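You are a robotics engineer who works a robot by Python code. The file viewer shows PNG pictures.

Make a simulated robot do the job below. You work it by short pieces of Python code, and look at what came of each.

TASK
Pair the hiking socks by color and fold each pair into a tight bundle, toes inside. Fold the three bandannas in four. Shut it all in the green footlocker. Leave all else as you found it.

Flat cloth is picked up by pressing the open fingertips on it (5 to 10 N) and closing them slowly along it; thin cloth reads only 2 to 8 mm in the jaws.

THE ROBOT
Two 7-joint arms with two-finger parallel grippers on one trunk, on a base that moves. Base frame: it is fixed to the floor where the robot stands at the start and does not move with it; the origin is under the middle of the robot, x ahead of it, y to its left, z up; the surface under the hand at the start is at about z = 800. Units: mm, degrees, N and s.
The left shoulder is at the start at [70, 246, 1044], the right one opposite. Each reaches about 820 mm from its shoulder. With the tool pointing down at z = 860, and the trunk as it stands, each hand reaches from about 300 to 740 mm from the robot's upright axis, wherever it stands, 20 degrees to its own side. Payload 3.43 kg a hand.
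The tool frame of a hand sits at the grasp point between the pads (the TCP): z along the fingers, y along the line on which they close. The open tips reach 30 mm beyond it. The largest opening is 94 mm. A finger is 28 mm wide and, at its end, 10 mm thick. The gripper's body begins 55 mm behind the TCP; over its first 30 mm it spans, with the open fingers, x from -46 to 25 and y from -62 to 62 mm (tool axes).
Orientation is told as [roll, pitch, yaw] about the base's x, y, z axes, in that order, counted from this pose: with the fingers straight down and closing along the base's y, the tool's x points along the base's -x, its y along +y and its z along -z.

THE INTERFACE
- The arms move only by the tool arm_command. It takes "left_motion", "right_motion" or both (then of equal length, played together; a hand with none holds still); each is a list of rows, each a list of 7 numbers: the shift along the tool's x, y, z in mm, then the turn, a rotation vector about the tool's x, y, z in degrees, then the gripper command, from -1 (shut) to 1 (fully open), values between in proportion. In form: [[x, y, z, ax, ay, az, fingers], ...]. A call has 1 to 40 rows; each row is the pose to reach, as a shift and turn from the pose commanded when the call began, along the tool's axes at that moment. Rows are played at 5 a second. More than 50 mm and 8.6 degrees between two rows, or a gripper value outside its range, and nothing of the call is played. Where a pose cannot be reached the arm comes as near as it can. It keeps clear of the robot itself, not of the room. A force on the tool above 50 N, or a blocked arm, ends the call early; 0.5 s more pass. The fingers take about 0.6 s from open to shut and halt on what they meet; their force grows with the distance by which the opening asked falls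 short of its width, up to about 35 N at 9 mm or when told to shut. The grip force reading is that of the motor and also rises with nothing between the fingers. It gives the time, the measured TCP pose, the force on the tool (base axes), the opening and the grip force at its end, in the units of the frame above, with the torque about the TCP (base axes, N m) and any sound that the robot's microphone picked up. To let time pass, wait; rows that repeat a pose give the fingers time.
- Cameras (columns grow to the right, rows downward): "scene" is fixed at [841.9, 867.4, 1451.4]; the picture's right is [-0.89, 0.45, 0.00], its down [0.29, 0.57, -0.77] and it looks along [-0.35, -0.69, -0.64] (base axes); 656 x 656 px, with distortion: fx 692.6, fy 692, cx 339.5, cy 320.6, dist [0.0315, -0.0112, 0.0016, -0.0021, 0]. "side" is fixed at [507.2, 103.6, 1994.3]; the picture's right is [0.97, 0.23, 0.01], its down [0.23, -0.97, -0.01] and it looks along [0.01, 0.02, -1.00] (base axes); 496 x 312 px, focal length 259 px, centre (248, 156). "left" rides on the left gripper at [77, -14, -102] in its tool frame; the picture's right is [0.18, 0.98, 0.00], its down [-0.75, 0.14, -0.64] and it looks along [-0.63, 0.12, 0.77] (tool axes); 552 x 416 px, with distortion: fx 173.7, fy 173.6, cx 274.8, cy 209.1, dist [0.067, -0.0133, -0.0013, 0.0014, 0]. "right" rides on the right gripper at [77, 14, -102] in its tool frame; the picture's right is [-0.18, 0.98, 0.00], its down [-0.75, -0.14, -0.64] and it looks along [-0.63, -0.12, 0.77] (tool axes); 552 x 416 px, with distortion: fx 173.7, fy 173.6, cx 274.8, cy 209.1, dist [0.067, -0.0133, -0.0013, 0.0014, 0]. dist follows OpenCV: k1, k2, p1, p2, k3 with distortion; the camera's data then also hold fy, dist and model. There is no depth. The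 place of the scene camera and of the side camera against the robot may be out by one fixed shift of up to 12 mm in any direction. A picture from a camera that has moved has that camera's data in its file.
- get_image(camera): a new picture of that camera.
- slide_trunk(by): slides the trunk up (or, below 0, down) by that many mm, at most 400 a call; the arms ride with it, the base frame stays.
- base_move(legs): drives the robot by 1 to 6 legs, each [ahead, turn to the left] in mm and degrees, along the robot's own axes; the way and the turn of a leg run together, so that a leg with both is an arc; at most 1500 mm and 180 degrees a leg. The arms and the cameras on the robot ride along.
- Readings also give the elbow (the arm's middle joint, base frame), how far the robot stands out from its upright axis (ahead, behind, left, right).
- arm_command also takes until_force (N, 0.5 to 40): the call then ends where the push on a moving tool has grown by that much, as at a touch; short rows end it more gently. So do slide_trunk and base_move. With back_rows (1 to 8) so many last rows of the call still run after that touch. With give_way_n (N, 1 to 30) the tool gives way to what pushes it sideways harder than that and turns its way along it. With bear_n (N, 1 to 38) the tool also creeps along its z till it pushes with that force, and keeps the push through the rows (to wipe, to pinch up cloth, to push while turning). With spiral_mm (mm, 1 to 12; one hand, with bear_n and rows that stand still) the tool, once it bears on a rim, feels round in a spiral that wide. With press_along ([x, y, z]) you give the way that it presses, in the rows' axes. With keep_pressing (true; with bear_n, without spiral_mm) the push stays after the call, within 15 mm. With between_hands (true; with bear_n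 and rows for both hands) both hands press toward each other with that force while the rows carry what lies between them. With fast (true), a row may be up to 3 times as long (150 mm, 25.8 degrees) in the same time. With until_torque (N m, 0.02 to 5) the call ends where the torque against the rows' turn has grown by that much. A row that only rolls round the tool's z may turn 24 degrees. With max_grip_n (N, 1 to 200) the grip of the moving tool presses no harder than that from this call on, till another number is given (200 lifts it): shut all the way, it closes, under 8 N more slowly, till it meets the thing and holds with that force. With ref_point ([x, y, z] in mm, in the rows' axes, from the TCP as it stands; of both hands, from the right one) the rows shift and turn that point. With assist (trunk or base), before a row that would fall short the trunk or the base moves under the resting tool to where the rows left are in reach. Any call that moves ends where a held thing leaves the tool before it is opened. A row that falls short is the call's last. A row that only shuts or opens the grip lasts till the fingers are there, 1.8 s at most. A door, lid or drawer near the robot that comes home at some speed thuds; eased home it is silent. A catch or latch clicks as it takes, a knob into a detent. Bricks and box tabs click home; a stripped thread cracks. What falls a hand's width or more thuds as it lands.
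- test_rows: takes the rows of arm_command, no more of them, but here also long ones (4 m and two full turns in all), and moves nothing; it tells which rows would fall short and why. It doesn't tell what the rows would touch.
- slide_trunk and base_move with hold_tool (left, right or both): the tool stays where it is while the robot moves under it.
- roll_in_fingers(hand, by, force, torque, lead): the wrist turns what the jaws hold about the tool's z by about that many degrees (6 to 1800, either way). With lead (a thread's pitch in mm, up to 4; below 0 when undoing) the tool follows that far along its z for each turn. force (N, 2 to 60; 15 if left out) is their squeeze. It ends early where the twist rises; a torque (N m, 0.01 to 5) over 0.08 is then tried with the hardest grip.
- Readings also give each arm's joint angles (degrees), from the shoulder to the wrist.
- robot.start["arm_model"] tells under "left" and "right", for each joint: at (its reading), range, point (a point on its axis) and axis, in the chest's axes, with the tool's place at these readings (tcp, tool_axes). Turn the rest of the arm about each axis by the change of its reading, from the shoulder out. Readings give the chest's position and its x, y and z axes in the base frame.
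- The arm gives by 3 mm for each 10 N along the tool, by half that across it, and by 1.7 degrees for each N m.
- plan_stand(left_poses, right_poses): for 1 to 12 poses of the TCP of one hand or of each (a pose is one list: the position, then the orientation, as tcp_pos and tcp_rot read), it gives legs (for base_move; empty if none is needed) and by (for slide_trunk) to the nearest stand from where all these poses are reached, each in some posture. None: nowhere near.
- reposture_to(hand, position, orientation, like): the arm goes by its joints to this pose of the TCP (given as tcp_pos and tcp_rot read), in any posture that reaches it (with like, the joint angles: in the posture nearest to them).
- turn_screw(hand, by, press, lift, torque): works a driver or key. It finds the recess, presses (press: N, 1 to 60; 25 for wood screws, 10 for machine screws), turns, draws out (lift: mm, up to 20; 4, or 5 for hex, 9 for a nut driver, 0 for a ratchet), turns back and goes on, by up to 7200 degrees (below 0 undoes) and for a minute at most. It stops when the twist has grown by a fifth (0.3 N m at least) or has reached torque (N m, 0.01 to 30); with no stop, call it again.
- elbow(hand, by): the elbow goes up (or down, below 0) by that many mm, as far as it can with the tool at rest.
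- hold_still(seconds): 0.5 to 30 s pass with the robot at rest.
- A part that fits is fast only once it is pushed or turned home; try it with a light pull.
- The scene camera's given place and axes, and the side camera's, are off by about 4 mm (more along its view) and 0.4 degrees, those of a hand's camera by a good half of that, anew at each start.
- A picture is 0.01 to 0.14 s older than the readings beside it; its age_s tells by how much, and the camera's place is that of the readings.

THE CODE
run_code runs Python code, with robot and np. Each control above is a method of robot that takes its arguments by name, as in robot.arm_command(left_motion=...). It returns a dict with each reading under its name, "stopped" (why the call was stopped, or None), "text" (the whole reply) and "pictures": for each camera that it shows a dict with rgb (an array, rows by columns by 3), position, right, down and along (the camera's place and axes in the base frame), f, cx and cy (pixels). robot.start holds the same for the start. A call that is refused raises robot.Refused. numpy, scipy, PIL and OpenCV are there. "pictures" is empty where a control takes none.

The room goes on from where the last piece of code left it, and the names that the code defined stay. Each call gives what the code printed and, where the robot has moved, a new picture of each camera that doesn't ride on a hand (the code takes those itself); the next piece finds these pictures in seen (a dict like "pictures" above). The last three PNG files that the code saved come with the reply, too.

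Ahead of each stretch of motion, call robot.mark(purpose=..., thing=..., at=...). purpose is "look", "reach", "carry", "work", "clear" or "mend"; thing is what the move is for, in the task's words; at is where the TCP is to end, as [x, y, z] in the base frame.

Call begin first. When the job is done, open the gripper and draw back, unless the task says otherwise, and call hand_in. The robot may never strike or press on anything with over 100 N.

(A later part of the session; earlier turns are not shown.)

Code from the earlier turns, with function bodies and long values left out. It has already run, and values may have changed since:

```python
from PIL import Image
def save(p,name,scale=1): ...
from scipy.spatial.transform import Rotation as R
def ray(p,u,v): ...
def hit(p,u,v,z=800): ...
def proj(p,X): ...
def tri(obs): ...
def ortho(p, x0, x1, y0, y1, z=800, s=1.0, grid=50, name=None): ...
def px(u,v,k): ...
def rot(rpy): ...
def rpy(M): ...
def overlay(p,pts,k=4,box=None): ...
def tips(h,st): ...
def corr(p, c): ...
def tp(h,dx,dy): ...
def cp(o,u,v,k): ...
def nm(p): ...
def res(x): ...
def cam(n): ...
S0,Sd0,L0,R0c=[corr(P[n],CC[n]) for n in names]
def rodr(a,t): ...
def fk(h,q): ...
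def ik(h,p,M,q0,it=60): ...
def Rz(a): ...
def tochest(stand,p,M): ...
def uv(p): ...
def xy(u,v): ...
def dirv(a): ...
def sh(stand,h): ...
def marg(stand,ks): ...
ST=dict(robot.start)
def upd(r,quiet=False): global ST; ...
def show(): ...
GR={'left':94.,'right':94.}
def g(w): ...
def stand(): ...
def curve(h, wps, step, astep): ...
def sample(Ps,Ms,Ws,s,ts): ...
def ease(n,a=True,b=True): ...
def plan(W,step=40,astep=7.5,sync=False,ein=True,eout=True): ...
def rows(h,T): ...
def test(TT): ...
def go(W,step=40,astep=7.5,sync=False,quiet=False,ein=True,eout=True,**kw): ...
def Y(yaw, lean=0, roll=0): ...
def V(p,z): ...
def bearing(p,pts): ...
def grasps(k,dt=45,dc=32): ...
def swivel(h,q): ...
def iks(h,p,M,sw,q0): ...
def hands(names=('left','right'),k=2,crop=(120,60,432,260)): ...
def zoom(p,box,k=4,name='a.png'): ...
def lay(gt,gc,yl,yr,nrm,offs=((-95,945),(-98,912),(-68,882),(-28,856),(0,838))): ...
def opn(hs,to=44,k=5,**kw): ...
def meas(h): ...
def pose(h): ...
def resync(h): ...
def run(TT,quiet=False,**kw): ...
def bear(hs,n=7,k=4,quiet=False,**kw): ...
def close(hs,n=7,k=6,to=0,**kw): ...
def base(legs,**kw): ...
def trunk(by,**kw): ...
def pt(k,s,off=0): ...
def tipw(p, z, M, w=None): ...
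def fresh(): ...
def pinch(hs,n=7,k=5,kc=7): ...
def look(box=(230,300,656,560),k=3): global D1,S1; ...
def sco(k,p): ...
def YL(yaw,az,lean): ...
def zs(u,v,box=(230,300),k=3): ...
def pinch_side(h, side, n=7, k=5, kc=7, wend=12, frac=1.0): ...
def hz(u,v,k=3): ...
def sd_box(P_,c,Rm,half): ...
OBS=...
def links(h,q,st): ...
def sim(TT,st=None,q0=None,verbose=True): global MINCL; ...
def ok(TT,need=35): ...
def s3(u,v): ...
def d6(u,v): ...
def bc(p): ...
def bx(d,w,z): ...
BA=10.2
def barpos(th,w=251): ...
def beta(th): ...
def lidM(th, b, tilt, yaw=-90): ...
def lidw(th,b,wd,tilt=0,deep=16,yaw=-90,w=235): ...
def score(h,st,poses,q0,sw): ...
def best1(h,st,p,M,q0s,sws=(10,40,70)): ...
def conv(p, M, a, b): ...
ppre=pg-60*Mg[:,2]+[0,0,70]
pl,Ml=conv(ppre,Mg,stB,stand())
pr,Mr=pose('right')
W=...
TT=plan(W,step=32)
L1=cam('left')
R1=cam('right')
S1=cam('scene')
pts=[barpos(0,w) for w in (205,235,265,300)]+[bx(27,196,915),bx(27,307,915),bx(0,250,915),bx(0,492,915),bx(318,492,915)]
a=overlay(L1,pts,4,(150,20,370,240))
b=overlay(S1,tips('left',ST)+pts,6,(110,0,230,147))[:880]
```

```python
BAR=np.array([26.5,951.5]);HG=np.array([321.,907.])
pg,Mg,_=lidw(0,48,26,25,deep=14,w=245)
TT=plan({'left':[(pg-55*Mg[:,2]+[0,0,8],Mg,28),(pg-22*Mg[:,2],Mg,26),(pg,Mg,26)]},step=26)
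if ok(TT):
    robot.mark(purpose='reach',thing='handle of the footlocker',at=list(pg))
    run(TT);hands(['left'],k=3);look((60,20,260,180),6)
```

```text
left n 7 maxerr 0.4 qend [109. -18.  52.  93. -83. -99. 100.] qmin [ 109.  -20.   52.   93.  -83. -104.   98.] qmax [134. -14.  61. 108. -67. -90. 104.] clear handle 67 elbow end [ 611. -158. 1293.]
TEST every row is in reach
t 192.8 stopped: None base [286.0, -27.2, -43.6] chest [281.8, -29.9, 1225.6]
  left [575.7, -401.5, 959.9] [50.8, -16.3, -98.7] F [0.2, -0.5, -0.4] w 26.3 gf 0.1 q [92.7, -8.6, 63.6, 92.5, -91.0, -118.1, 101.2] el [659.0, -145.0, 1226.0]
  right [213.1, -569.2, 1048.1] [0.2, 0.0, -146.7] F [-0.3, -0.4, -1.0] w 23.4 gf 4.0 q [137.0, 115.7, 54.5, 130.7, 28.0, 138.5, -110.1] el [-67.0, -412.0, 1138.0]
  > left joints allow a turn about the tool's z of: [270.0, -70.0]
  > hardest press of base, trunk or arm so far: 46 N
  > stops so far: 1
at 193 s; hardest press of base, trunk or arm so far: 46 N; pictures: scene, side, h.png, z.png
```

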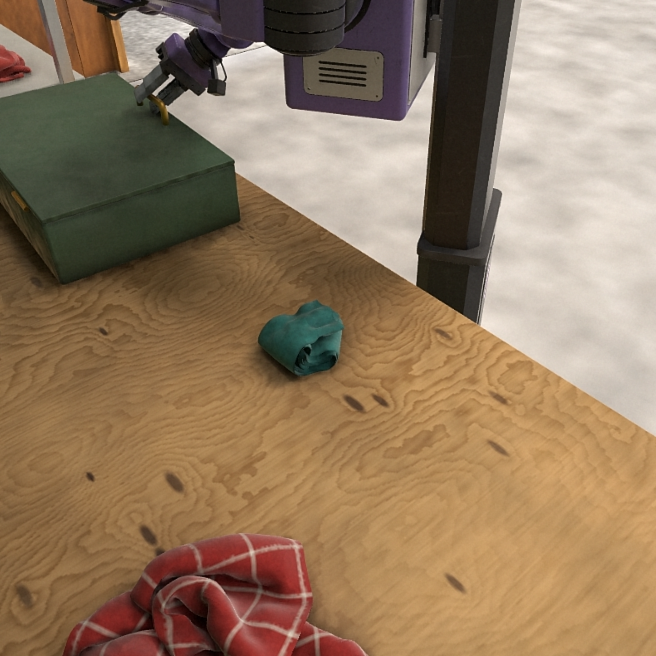

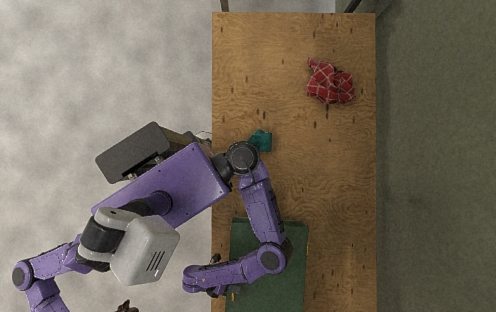

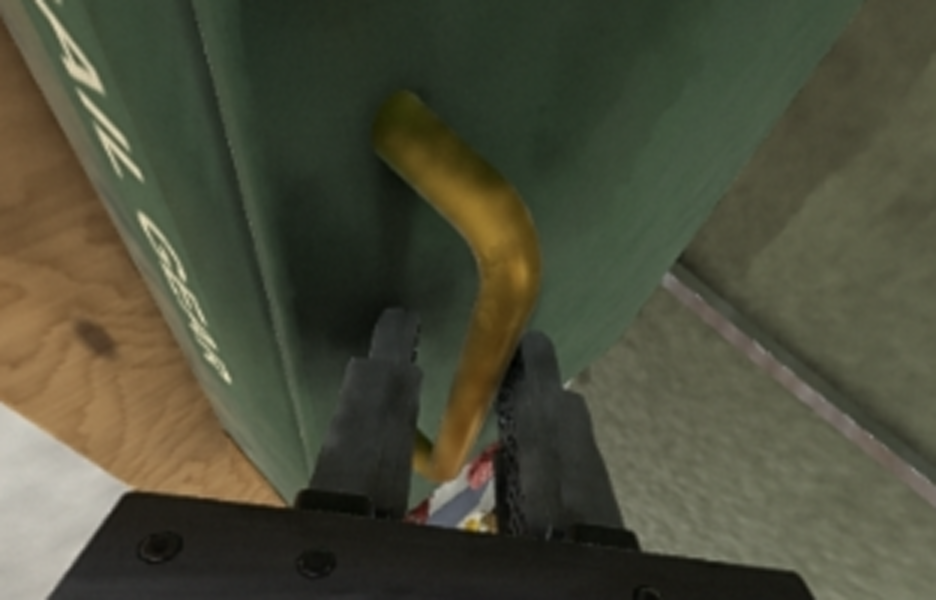

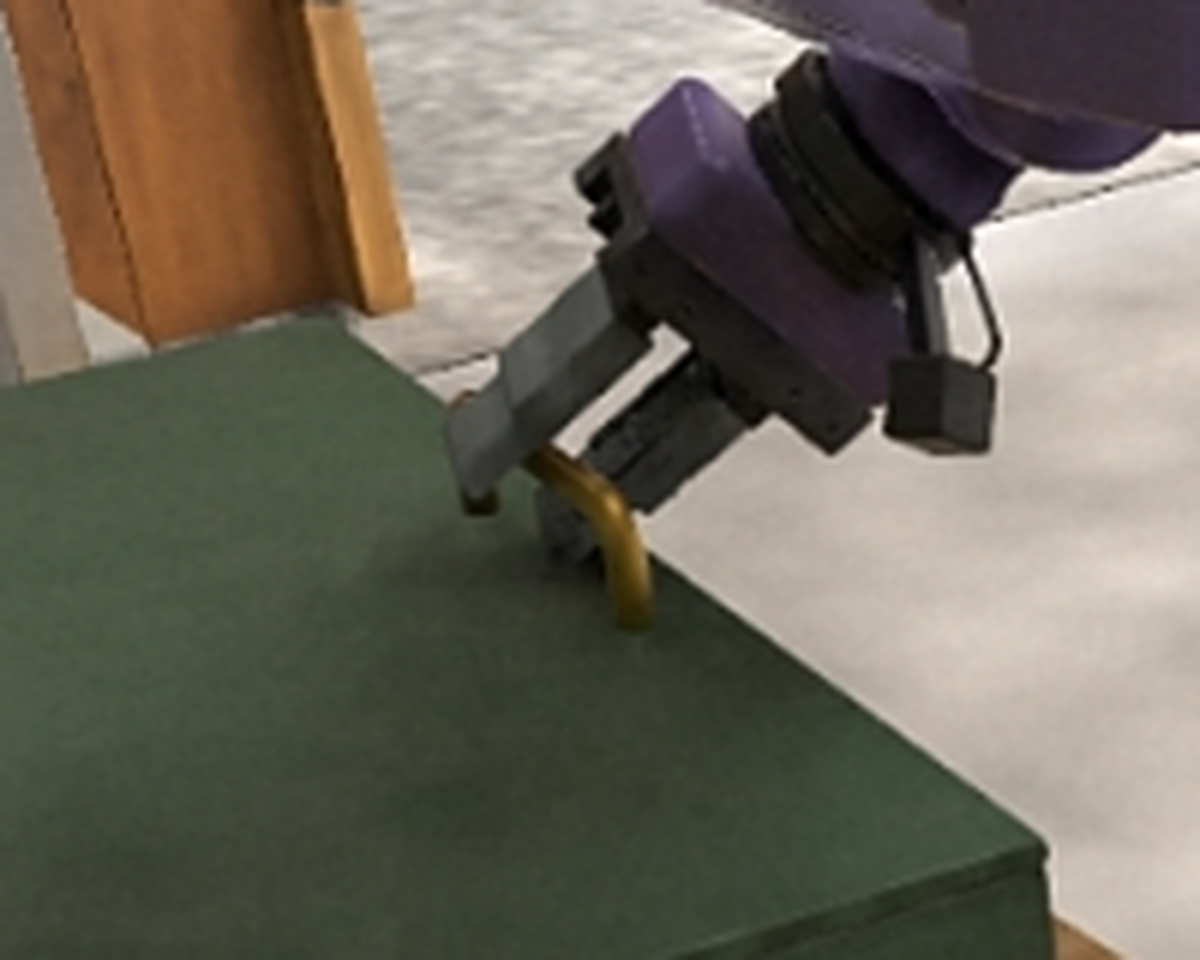

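```python
def lidbox(th):
    Rm=Rz(BA)@R.from_euler('y',th,degrees=True).as_matrix()
    c=bx(HG[0],246,HG[1])+Rm@np.array([-162,0,5.]);return (c,Rm,np.array([161,248,6.]))
def lidpath(ths,bf,tilt=25,deep=lambda t:min(20,14+t*0.6),w=245,wd=0,yaw=-90):
    L_=[lidw(t,bf(t),wd,tilt,deep=deep(t),w=w,yaw=yaw) for t in ths]
    return (np.array([a[0] for a in L_]),np.array([a[1] for a in L_]),np.full(len(L_),float(wd)))
bf=lambda t:48+52*min(1,t/100)
ths=np.arange(0,111,10);T=lidpath(ths,bf)
q=np.array(ST['left_joint angles']);st=stand();print('swivel',swivel('left',q))
for t,p,M in zip(ths,T[0],T[1]):
    q,e=ik('left',*tochest(st,p,M),q);pts,rad=links('left',q,st);c=sd_box(pts,*lidbox(t))-rad
    print(t,q.round(0),round(e,1),'sw',round(swivel('left',q)),'clear',c[:13].min().round(0),c[:13].argmin(),'elbow',bc(pts[5]))
ths=np.r_[1,3,np.arange(6,91,4),92];TL={'left':lidpath(ths,bf)};test(TL);
```

```text
swivel 70.01140242035164
0 [  93.   -9.   64.   93.  -91. -118.  101.] 0.0 sw 70 clear 133.0 12 elbow [ 144.5    2.2 1227. ]
10 [  98.   -1.   70.   99.  -88. -116.   97.] 0.1 sw 71 clear 124.0 12 elbow [ 175.5  -14.3 1253.6]
20 [ 101.    6.   76.  103.  -85. -114.   91.] 0.1 sw 73 clear 120.0 12 elbow [ 205.3  -37.2 1275.1]
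30 [ 103.   14.   81.  105.  -82. -112.   84.] 0.1 sw 76 clear 116.0 12 elbow [ 233.3  -64.6 1288.1]
40 [ 104.   21.   86.  104.  -79. -109.   75.] 0.1 sw 80 clear 112.0 12 elbow [ 257.   -93.  1293.1]
50 [ 104.   28.   91.  101.  -76. -107.   66.] 0.1 sw 84 clear 105.0 11 elbow [ 275.2 -119.  1292.3]
60 [ 103.   32.   95.   96.  -72. -104.   56.] 0.1 sw 88 clear 89.0 8 elbow [ 287.7 -139.5 1287.9]
70 [ 102.   35.   98.   89.  -69. -103.   46.] 0.1 sw 93 clear 66.0 8 elbow [ 295.3 -152.7 1281.8]
80 [ 100.   37.  101.   79.  -65. -102.   36.] 0.1 sw 97 clear 48.0 8 elbow [ 298.5 -157.2 1275.4]
90 [  98.   36.  104.   67.  -62. -102.   26.] 0.2 sw 101 clear 39.0 7 elbow [ 297.1 -151.5 1269.5]
100 [  97.   31.  106.   50.  -59. -103.   15.] 0.4 sw 105 clear 42.0 8 elbow [ 288.5 -132.5 1266. ]
110 [  96.   20.  119.   20.  -61. -110.    2.] 12.7 sw 120 clear 60.0 9 elbow [ 258.6  -87.4 1268.7]
TEST every row is in reach
at 193 s; hardest press of base, trunk or arm so far: 46 N; pictures: scene, side
```

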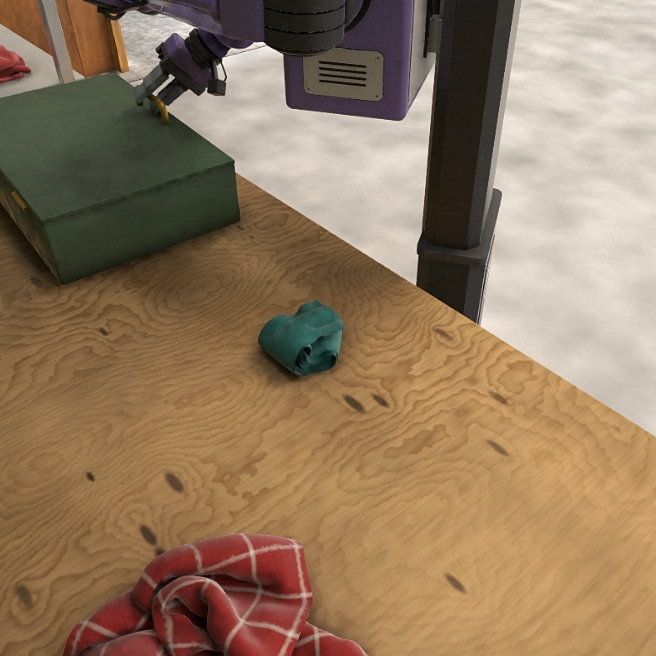

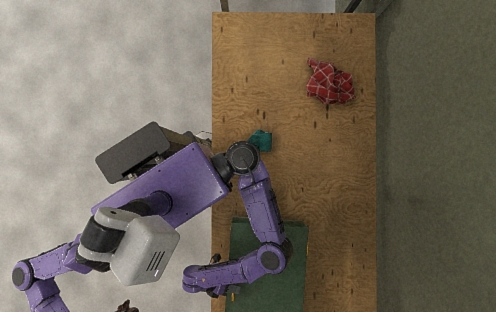

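```python
robot.mark(purpose='work',thing='open the footlocker lid',at=list(lidpath([100],bf)[0][0]))
upd(robot.arm_command(left_motion=[[0,0,0,0,0,0,-1]],max_grip_n=10));GR['left']=0
r=run({'left':lidpath([0.7,1.5,2.5],bf)},until_force=25)
if not r['stopped']:
    run({'left':lidpath([4.5,7.5,11,15,19.5,24,28.5,33,37.5,42,46,49,51],bf)})
    q=np.array(ST['left_joint angles']);print('sw',swivel('left',q));hands(['left'],k=2,crop=(0,0,552,416))
```

```text
t 194.4 stopped: None base [286.0, -27.2, -43.6] chest [281.9, -29.2, 1225.7]
  left [576.5, -401.3, 961.9] [50.9, -16.0, -99.3] F [1.7, 0.2, 5.3] w 12.2 gf 10.4 q [93.0, -8.4, 63.7, 92.8, -91.2, -117.8, 100.3] el [660.0, -144.0, 1227.0]
  right [213.2, -568.6, 1048.4] [0.2, 0.0, -146.7] F [-0.2, -0.3, -1.0] w 23.4 gf 3.7 q [137.0, 115.8, 54.5, 130.7, 28.0, 138.4, -110.1] el [-67.0, -412.0, 1138.0]
  > left joints allow a turn about the tool's z of: [270.0, -70.0]
  > hardest press of base, trunk or arm so far: 46 N
  > stops so far: 1
t 195.5 stopped: None base [286.0, -27.2, -43.7] chest [281.6, -30.0, 1225.6]
  left [578.1, -401.1, 971.1] [49.3, -16.3, -99.0] F [-2.1, 0.9, -3.9] w 11.9 gf 9.7 q [94.4, -6.8, 64.9, 94.5, -90.5, -116.7, 99.3] el [666.0, -140.0, 1235.0]
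  right [212.8, -569.3, 1048.3] [0.2, 0.0, -146.7] F [-0.3, -0.3, -0.7] w 23.4 gf 3.6 q [137.0, 115.7, 54.6, 130.7, 28.1, 138.5, -110.1] el [-67.0, -412.0, 1138.0]
  > left joints allow a turn about the tool's z of: [270.0, -70.0]
  > hardest press of base, trunk or arm so far: 46 N
  > stops so far: 1
!! off left [-3.7 -1.7  3.6]
t 198.6 stopped: None base [286.0, -27.2, -43.6] chest [279.5, -29.4, 1223.6]
  left [719.4, -377.7, 1175.8] [25.5, -23.0, -91.0] F [-6.8, -0.6, 5.3] w 12.2 gf 11.0 q [104.5, 27.9, 91.5, 100.4, -75.1, -105.9, 64.0] el [767.0, 0.0, 1292.0]
  right [211.2, -568.8, 1048.2] [0.3, 0.1, -146.7] F [-0.1, -0.3, -0.2] w 23.4 gf 3.9 q [137.0, 115.6, 54.9, 130.7, 28.1, 138.8, -110.3] el [-67.0, -413.0, 1137.0]
  > left joints allow a turn about the tool's z of: [240.0, -110.0]
  > hardest press of base, trunk or arm so far: 46 N
  > stops so far: 1
sw 84.20693075866149
at 199 s; hardest press of base, trunk or arm so far: 46 N; pictures: scene, side, h.png
```

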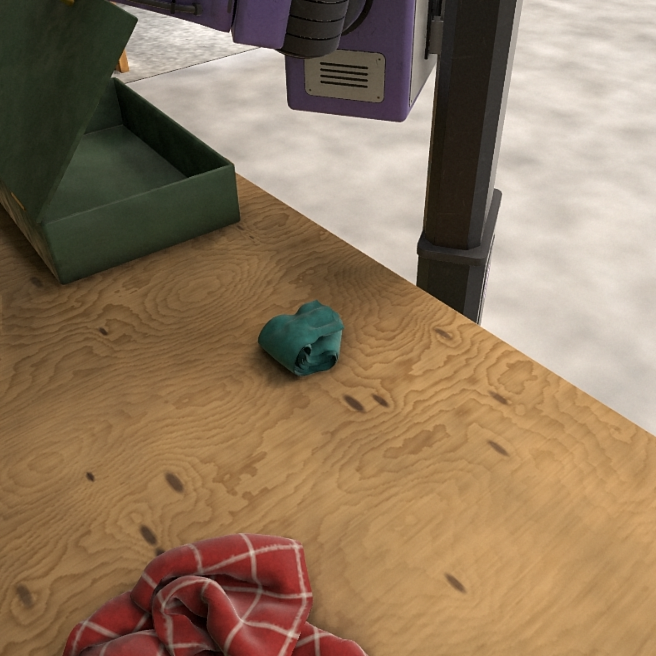

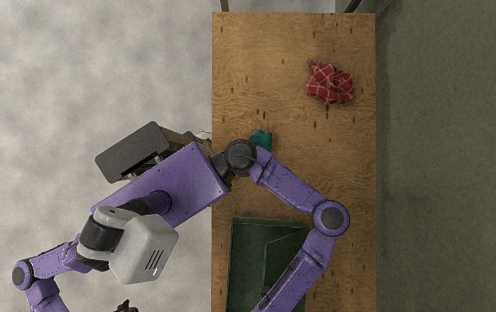

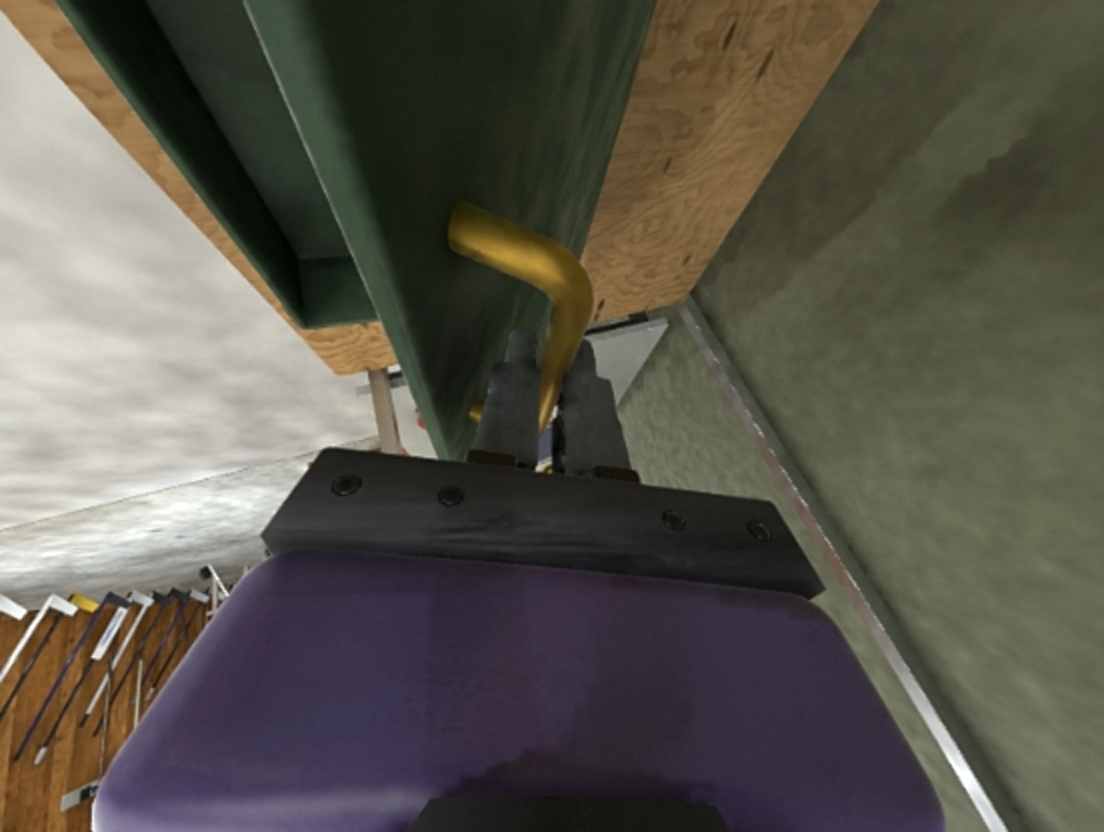

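```python
dp=lambda t:16
run({'left':lidpath([53,56.5,61,65.5,70,74.5,79,83,86.5,89],bf,deep=dp)})
print('sw',swivel('left',np.array(ST['left_joint angles'])))
if not ST['stopped']:
    TL={'left':lidpath(np.arange(91,108,2.),bf,deep=dp)};test(TL);sim(TL)
look((0,0,400,300),3)
```

```text
!! off left [ 1.2 -3.8  1.3]
t 201.1 stopped: None base [286.0, -27.2, -43.6] chest [281.6, -30.7, 1222.9]
  left [913.5, -344.0, 1216.2] [5.7, -25.3, -82.8] F [1.7, -6.1, 5.5] w 12.2 gf 11.1 q [98.8, 35.1, 104.5, 66.9, -61.8, -102.6, 26.3] el [782.0, 32.0, 1269.0]
  right [213.0, -569.8, 1047.9] [0.2, 0.1, -146.7] F [-1.0, -0.6, -0.4] w 23.4 gf 3.8 q [136.9, 115.5, 55.0, 130.7, 28.1, 139.0, -110.3] el [-67.0, -413.0, 1136.0]
  > left joints allow a turn about the tool's z of: [200.0, -150.0]
  > hardest press of base, trunk or arm so far: 46 N
  > stops so far: 1
sw 101.82106118994267
TEST every row is in reach
left n 9 maxerr 0.5 qend [  99.   19.  110.   18.  -54. -108.    1.] qmin [  97.   19.  105.   18.  -61. -108.    1.] qmax [  99.   35.  110.   65.  -54. -103.   25.] clear locker 295 elbow end [ 749.  -44. 1279.]
at 201 s; hardest press of base, trunk or arm so far: 46 N; pictures: scene, side, z.png
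```

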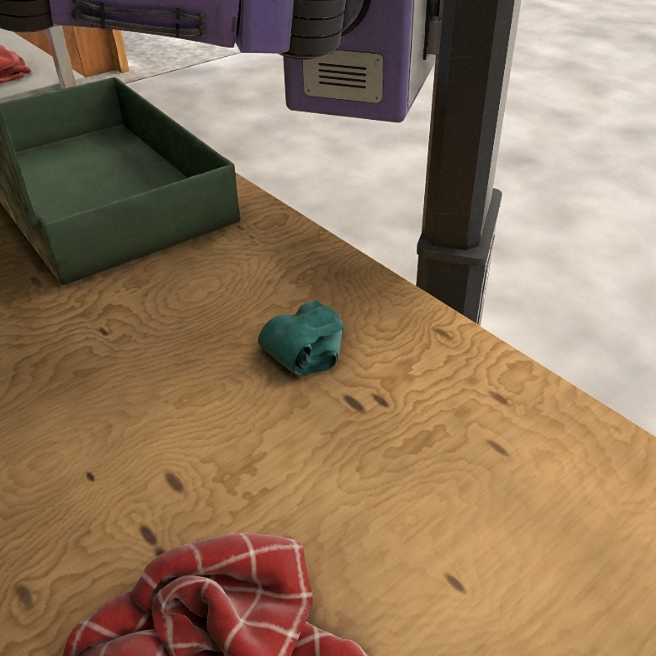

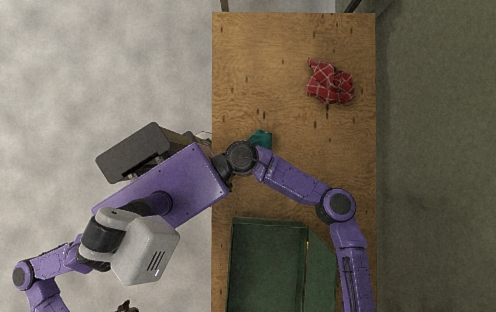

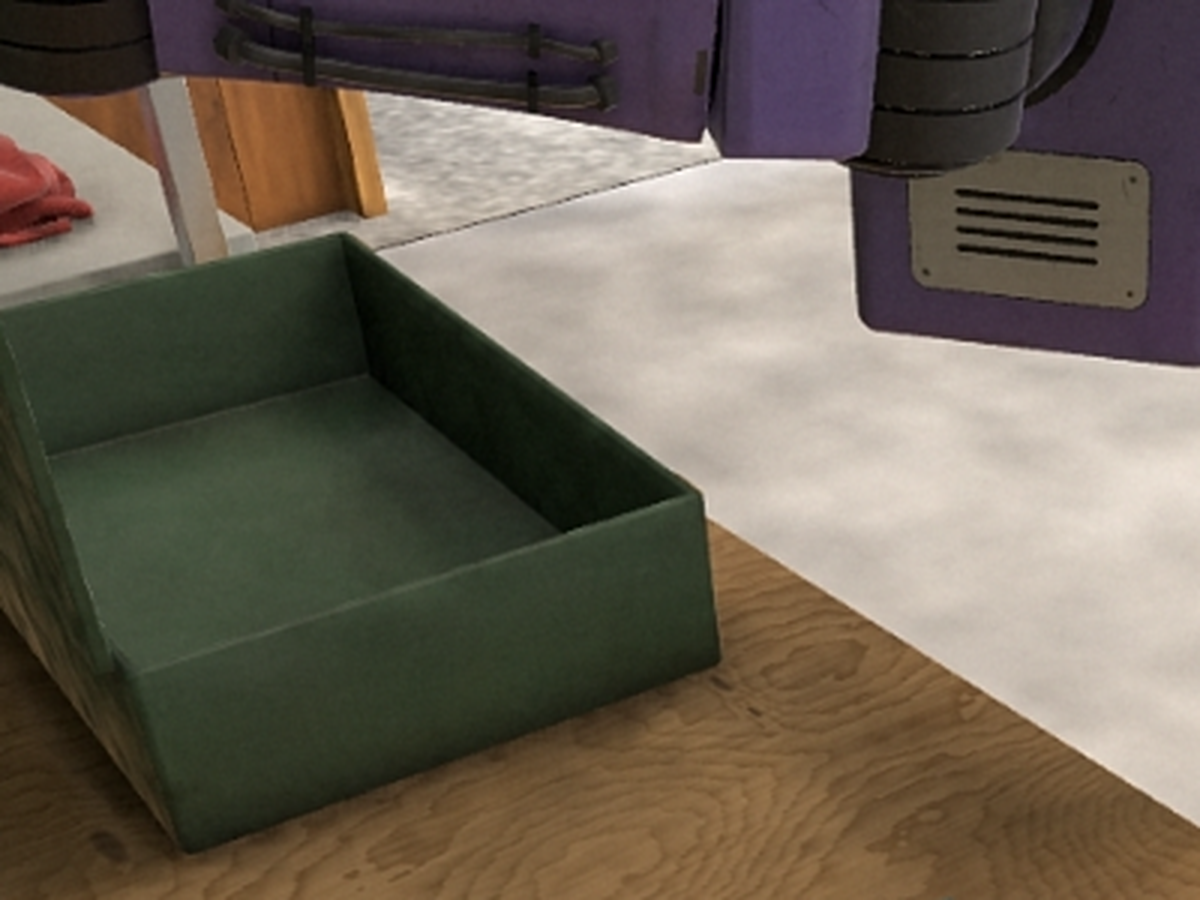

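```python
bf2=lambda t:min(104,94.3+(t-89)*0.6)
TL={'left':lidpath(np.arange(90.5,109,1.5),bf2,deep=lambda t:15,w=247)};t=test(TL)
if 'every row' in t['text']:
    run(TL,until_force=5);hands(['left'],k=2,crop=(0,0,552,416))
    p,M=meas('left');b=bc(p+15*M[:,2]);r0=BAR-HG;r1=np.array([b[0],b[2]])-HG
    print('angle',np.degrees(np.arctan2(r1[1],-r1[0])-np.arctan2(r0[1],-r0[0])),b)
```

```text
TEST every row is in reach
t 204.7 stopped: stopped in row 10 (left hand): the force on the tool changed by as much as was asked; the commanded pose now lies on the row's line, as far along as the tool got base [286.0, -27.2, -43.6] chest [282.2, -29.7, 1222.8]
  left [976.1, -333.2, 1200.6] [0.0, -25.1, -80.7] F [2.6, -0.9, 0.5] w 12.2 gf 10.7 q [98.4, 29.2, 105.2, 44.9, -57.4, -103.0, 11.5] el [773.0, 4.0, 1270.0]
  right [213.6, -569.0, 1048.4] [0.2, 0.0, -146.7] F [-1.1, -0.4, -0.1] w 23.4 gf 4.2 q [136.9, 115.5, 55.0, 130.7, 28.1, 139.0, -110.3] el [-66.0, -413.0, 1136.0]
  > left joints allow a turn about the tool's z of: [190.0, -170.0]
  > hardest press of base, trunk or arm so far: 46 N
  > stops so far: 1
  > stopped in row 10 (left hand): the force on the tool changed by as much as was asked; the commanded pose now lies on the row's line, as far along as the tool got
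angle 101.44142909751713 [ 423.1  249.8 1187. ]
at 205 s; hardest press of base, trunk or arm so far: 46 N; pictures: scene, side, h.png
```

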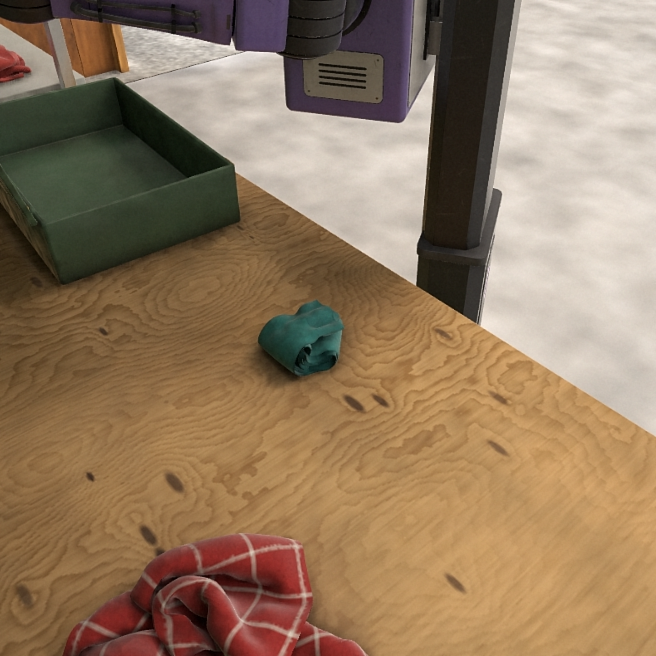

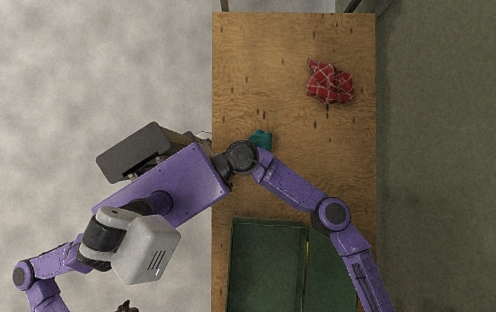

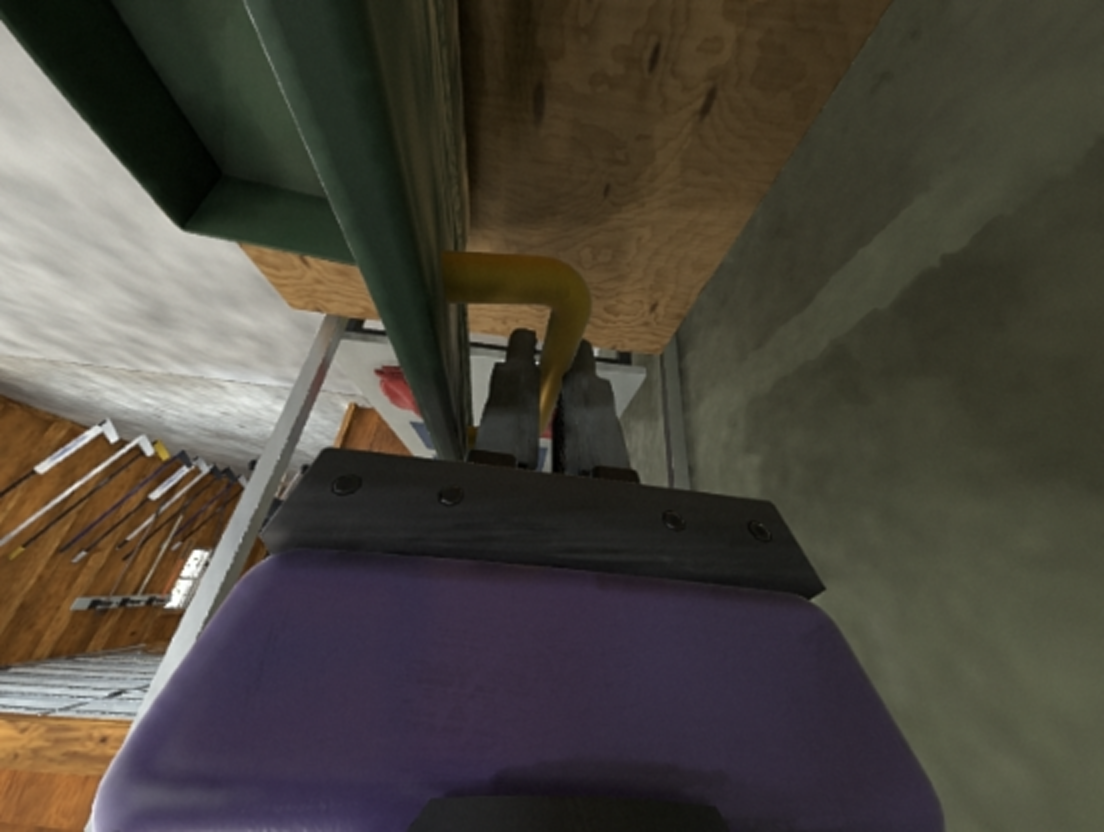

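```python
fresh()
def lidang(h='left',deep=15):
    p,M=meas(h);b=bc(p+(30-deep)*M[:,2]);r0=BAR-HG;r1=np.array([b[0],b[2]])-HG
    return np.degrees(np.arctan2(r1[1],-r1[0])-np.arctan2(r0[1],-r0[0]))
TL={'left':lidpath(np.arange(102.5,111.1,1.4),lambda t:min(105,101.5+(t-101.5)*0.6),deep=lambda t:15,w=248)};t=test(TL);sim(TL)
if 'every row' in t['text']:
    run(TL,until_force=5);print(lidang())
```

```text
TEST left hand would fall short: row 7 (row 7: the arm is stretched; short by 8.0 mm and 1.0 degrees; no clear posture reaches the last pose from here; it does with the base 100.0 mm ahead and 0.0 to the left; it does with the tool turned by [7.0, -26.0, 13.0] degrees about the base axes; with assist the robot looks for a place from which the rows are in reach)
left n 7 maxerr 9.2 qend [  97.   20.  116.   20.  -62. -107.   -0.] qmin [  97.   15.  105.   11.  -62. -107.   -5.] qmax [ 100.   29.  116.   44.  -56. -103.   11.] clear locker 291 elbow end [ 754.  -38. 1270.]
at 205 s; hardest press of base, trunk or arm so far: 46 N; pictures: scene, side
```

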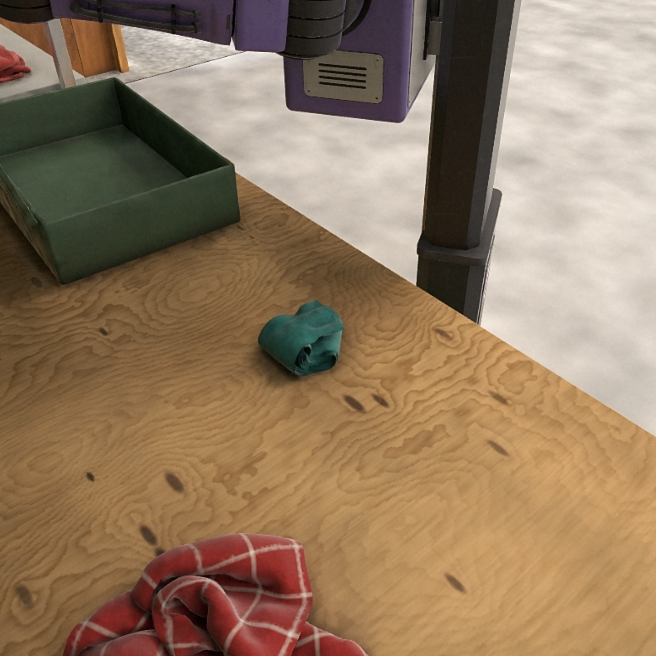

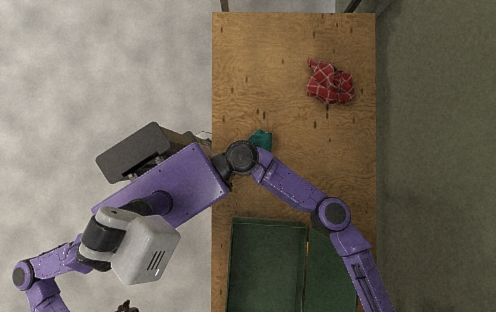

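```python
TL={'left':tuple(a[:6] for a in TL['left'])}
run(TL,until_force=5);print(lidang());hands(['left'],k=2,crop=(100,50,450,300))
```

```text
t 206.1 stopped: stopped in row 2 (left hand): the force on the tool changed by as much as was asked; the commanded pose now lies on the row's line, as far along as the tool got base [286.1, -27.3, -43.6] chest [282.2, -30.2, 1222.8]
  left [976.1, -333.1, 1200.5] [-0.7, -25.1, -79.9] F [2.8, -5.0, 2.9] w 12.2 gf 11.3 q [98.7, 29.4, 104.6, 44.7, -56.6, -102.9, 11.9] el [773.0, 4.0, 1270.0]
  right [213.5, -569.4, 1048.1] [0.1, 0.0, -146.7] F [-0.4, -0.5, 0.0] w 23.4 gf 4.2 q [137.0, 115.5, 55.0, 130.7, 28.1, 139.0, -110.3] el [-67.0, -413.0, 1136.0]
  > left joints allow a turn about the tool's z of: [190.0, -170.0]
  > hardest press of base, trunk or arm so far: 46 N
  > stops so far: 1
  > stopped in row 2 (left hand): the force on the tool changed by as much as was asked; the commanded pose now lies on the row's line, as far along as the tool got
101.4299488009857
at 206 s; hardest press of base, trunk or arm so far: 46 N; pictures: scene, side, h.png
```

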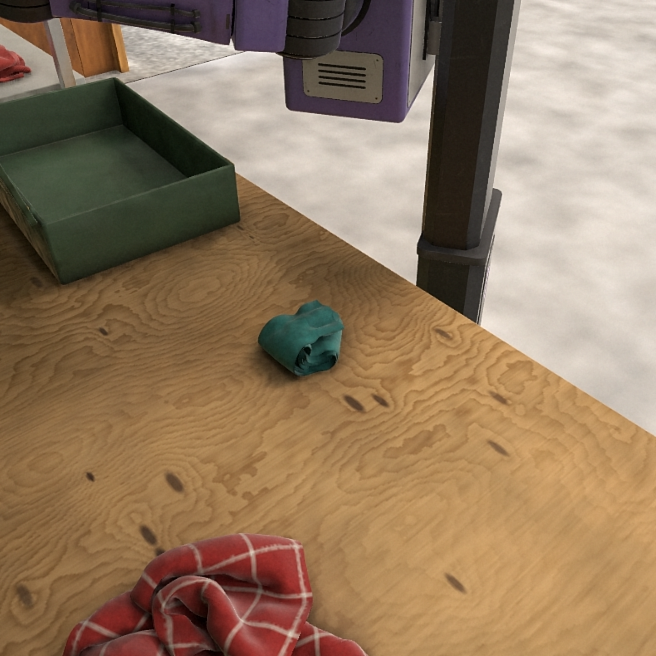

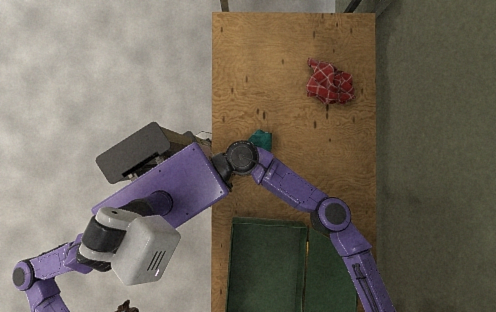

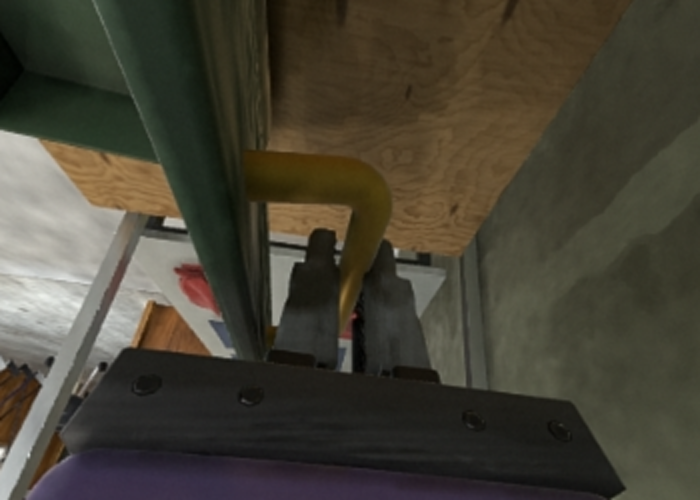

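```python
robot.mark(purpose='clear',thing='footlocker lid',at=[960,-300,1260])
opn(['left'],22,2,max_grip_n=200);hands(['left'],k=2,crop=(100,50,450,300))
```

```text
t 207.7 stopped: None base [286.0, -27.2, -43.6] chest [281.9, -29.8, 1222.8]
  left [976.3, -333.0, 1200.3] [-0.7, -25.0, -80.2] F [1.2, 0.0, 0.2] w 22.0 gf 0.1 q [98.7, 29.0, 104.5, 44.1, -56.4, -103.0, 11.3] el [773.0, 3.0, 1271.0]
  right [213.3, -569.1, 1048.3] [0.2, 0.0, -146.7] F [-0.5, -0.2, 0.1] w 23.4 gf 3.9 q [136.9, 115.5, 55.0, 130.7, 28.1, 139.0, -110.3] el [-67.0, -413.0, 1136.0]
  > left joints allow a turn about the tool's z of: [190.0, -170.0]
  > hardest press of base, trunk or arm so far: 46 N
  > stops so far: 1
at 208 s; hardest press of base, trunk or arm so far: 46 N; pictures: scene, side, h.png
```

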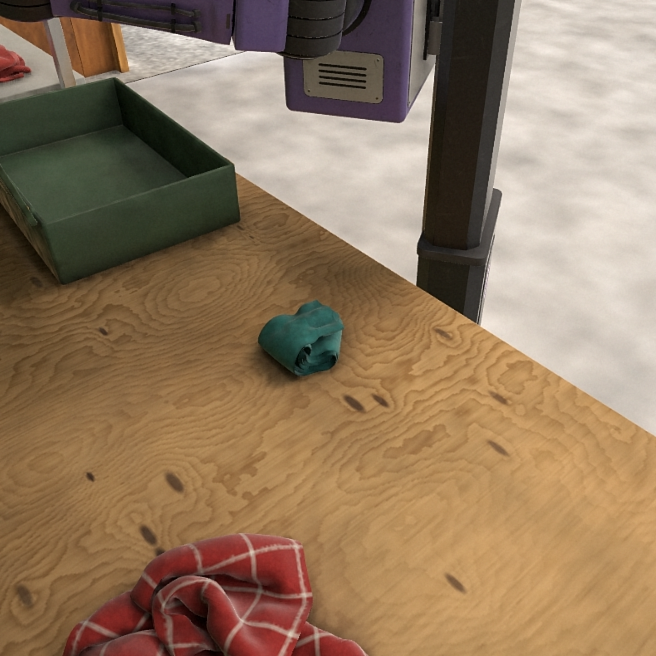

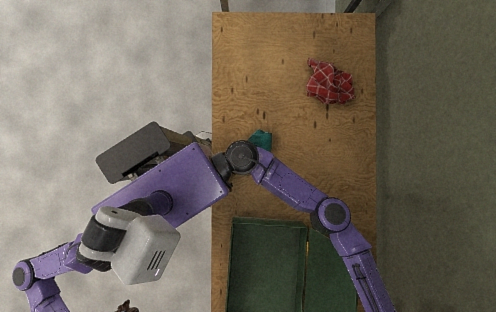

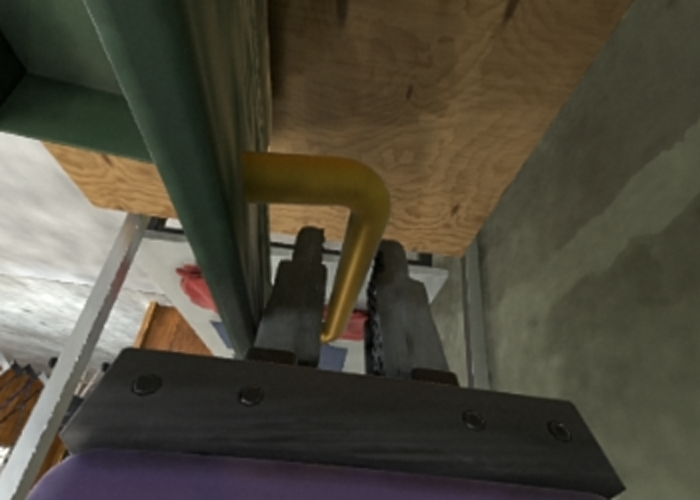

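```python
fresh()
OBS['lid']=lidbox(101.5);OBS.pop('handle',None)
OBS['locker']=(bx(158,246,854),Rz(BA),np.array([160,247,55.]))
p,M=pose('left')
TT=plan({'left':[(p-35*M[:,2],M,24),(p-80*M[:,2]+[-8,5,0],M,40),([925,-170,1290],YL(-75,100,18),60),([840,20,1200],Y(-65),80),([805,70,1100],Y(-60),90)]},step=38)
if ok(TT,20):
    run(TT)
    Mp=Y(BA-90)
    TT=plan({'right':[([400,-470,1045],Y(-120),0),([580,-290,1030],Y(-88),0),(bx(125,72,985),Mp,0)]},step=36)
    if ok(TT):
        robot.mark(purpose='carry',thing='brown bundle',at=list(bx(82,72,856)))
        run(TT);look((0,40,300,300),4);hands(['right'],k=2,crop=(0,0,552,300))
```

```text
left n 17 maxerr 0.2 qend [ 127.  112.   73.  132.  -31. -145.   64.] qmin [ 100.   30.   73.   44.  -55. -157.   12.] qmax [ 127.  112.  105.  132.   -8. -105.   75.] clear lid 58 elbow end [ 653.  343. 1168.]
TEST every row is in reach
!! off left [-11.2  -2.3   0.7]
t 211.7 stopped: None base [286.0, -27.2, -43.6] chest [282.0, -29.5, 1223.1]
  left [793.8, 67.7, 1100.7] [0.1, -0.1, -58.6] F [1.1, -0.1, 0.6] w 90.0 gf 0.0 q [129.6, 112.7, 70.6, 134.2, -28.2, -147.7, 69.5] el [651.0, 343.0, 1161.0]
  right [213.3, -568.8, 1048.5] [0.2, 0.0, -146.7] F [-0.3, -0.2, -0.6] w 23.4 gf 4.4 q [136.9, 115.5, 55.0, 130.7, 28.1, 138.9, -110.3] el [-67.0, -413.0, 1136.0]
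  > left joints allow a turn about the tool's z of: [250.0, -120.0]
  > hardest press of base, trunk or arm so far: 46 N
  > stops so far: 1
right n 18 maxerr 0.4 qend [111.  -8.  64.  87.  94.  75. -81.] qmin [ 111.   -8.   21.   87.   30.   75. -108.] qmax [161. 113.  64. 133.  94. 138. -70.] clear locker 151 elbow end [ 402. -395. 1312.]
TEST every row is in reach
t 215.8 stopped: None base [286.0, -27.2, -43.6] chest [282.5, -29.3, 1223.1]
  left [794.4, 68.0, 1100.4] [0.0, -0.1, -58.6] F [0.3, 0.2, 0.5] w 90.0 gf 0.0 q [129.6, 112.7, 70.6, 134.2, -28.2, -147.7, 69.5] el [651.0, 343.0, 1161.0]
  right [652.3, -218.0, 985.0] [-0.3, 0.2, -80.1] F [-0.6, -0.7, -0.7] w 23.4 gf 3.6 q [107.0, -5.8, 66.9, 87.1, 87.4, 79.6, -80.9] el [401.0, -406.0, 1295.0]
  > right joints allow a turn about the tool's z of: [250.0, -90.0]
  > hardest press of base, trunk or arm so far: 46 N
  > stops so far: 1
at 216 s; hardest press of base, trunk or arm so far: 46 N; pictures: scene, side, z.png, h.png
```

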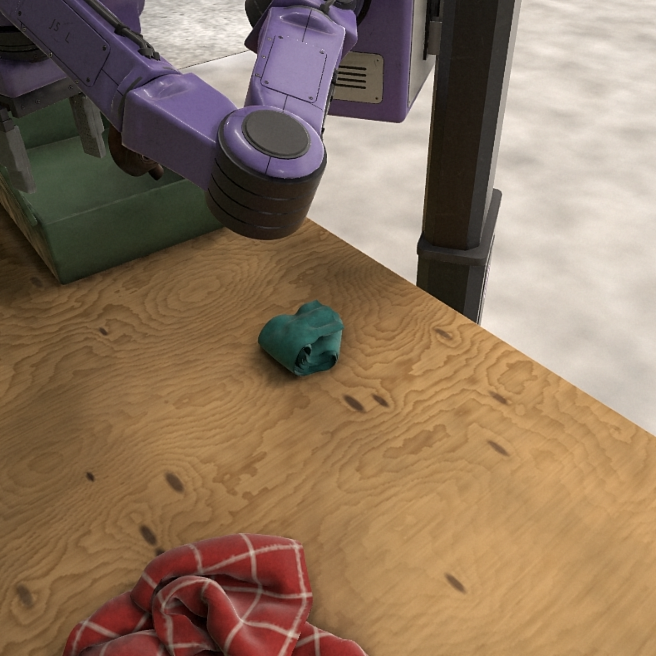

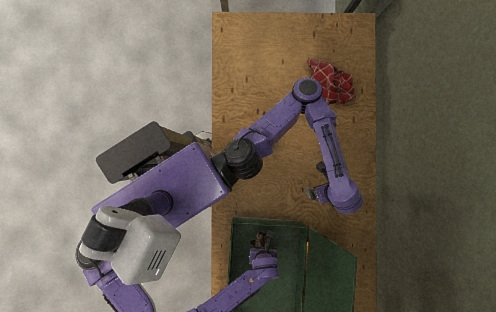

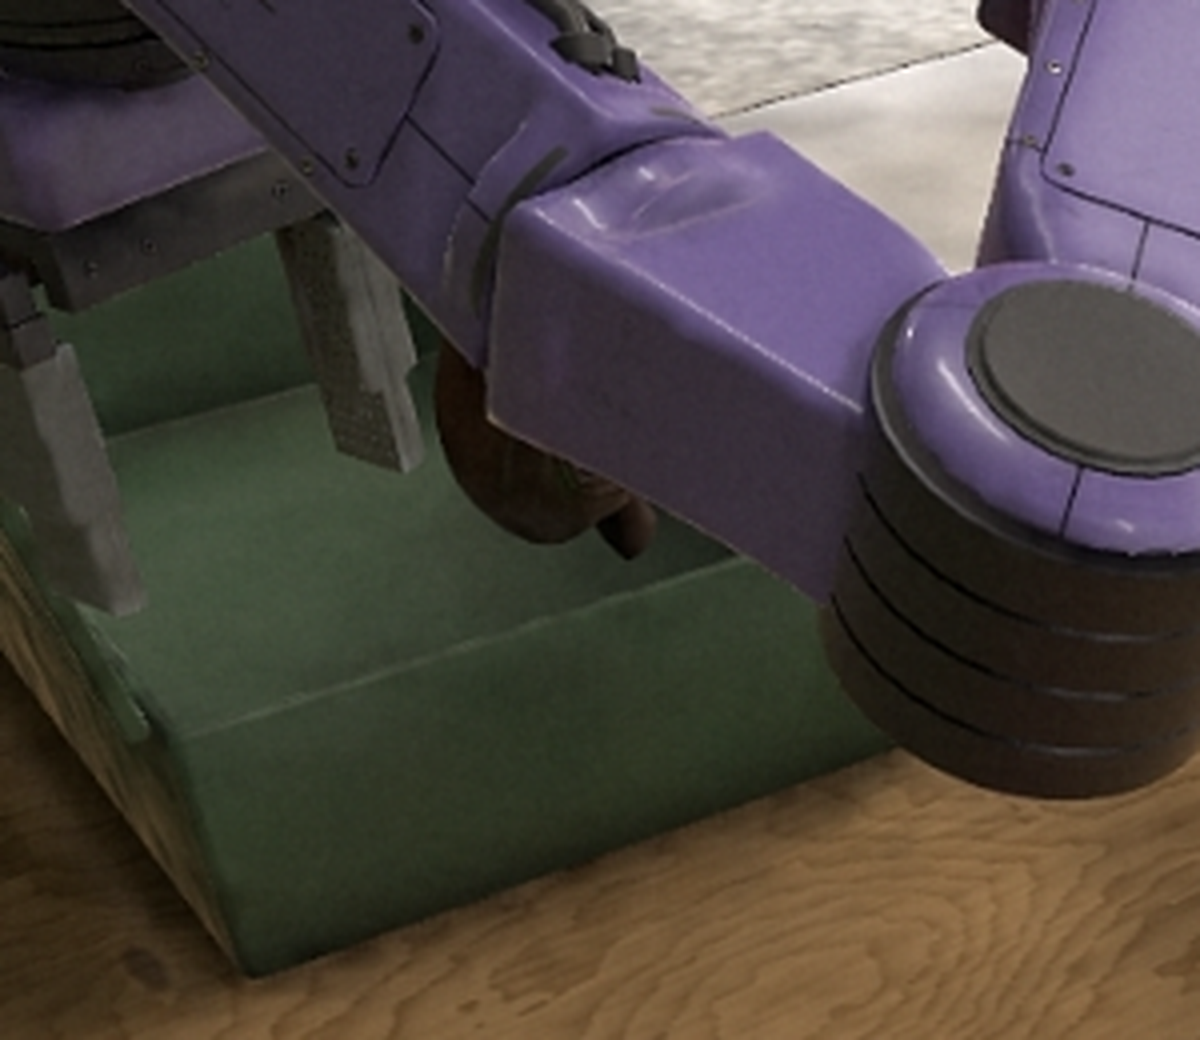

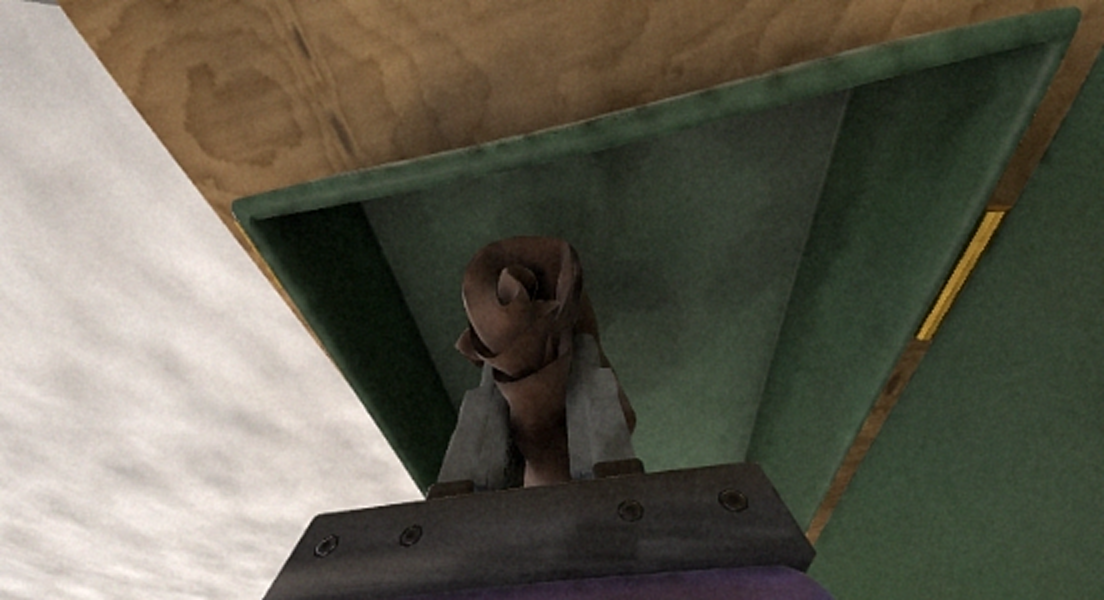

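```python
fresh()
print([bc(hit(S0,*cp((0,0),368,375,3),z)) for z in (800,805,810,815)],bc(hit(S0,*cp((0,0),343,235,3),909)))
print([bc(hit(R1,*px(*a,2),z)) for a in ((362,203),(850,90)) for z in (805,812)],[bc(hit(R1,*px(*a,2),909)) for a in ((233,205),(250,218),(1080,10),(1045,45))])
def tb(d,w,z,M,wd): return tipw(bx(d,w,0),z,M,wd)
Mt=YL(BA-90,BA,-8)
TT=plan({'right':[tb(135,76,880,Mp,0),tb(122,76,852,Mp,0),tb(102,76,835,Mt,0),tb(88,76,826,Mt,0)]},step=20)
if ok(TT,5):
    run(TT);hands(['right'],k=3)
```

```text
[array([  0.4, 500.8, 800. ]), array([  4.3, 489.5, 805. ]), array([  8.2, 478.2, 810. ]), array([ 12.1, 466.9, 815. ])] [  2.6 482.5 909. ]
[array([  9.1,  13.2, 805. ]), array([ 12.4,  12.7, 812. ]), array([310.1,  16.4, 805. ]), array([305.9,  15.8, 812. ])] [array([  5. ,  -1.6, 909. ]), array([  8.4,   3.7, 909. ]), array([313. ,   1.7, 909. ]), array([306.7,   9. , 909. ])]
right n 10 maxerr 0.5 qend [ 96.  -2.  55.  97.  70.  57. -59.] qmin [ 96. -10.  55.  80.  70.  57. -81.] qmax [106.  -2.  66.  97.  87.  79. -59.] clear locker 21 elbow end [ 395. -431. 1236.]
TEST every row is in reach
t 222.2 stopped: None base [286.0, -27.2, -43.6] chest [282.0, -29.1, 1222.7]
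  left [794.0, 68.2, 1100.5] [0.0, -0.1, -58.5] F [0.1, 0.0, 0.1] w 90.0 gf 0.1 q [129.5, 112.6, 70.7, 134.1, -28.1, -147.8, 69.5] el [651.0, 343.0, 1161.0]
  right [614.1, -227.9, 857.3] [8.8, -0.1, -79.5] F [1.5, -0.3, 4.4] w 23.8 gf 5.3 q [96.2, -1.7, 55.3, 97.0, 69.6, 56.6, -58.3] el [394.0, -432.0, 1237.0]
  > right joints allow a turn about the tool's z of: [300.0, -110.0]
  > hardest press of base, trunk or arm so far: 46 N
  > stops so far: 1
at 222 s; hardest press of base, trunk or arm so far: 46 N; pictures: scene, side, h.png
```

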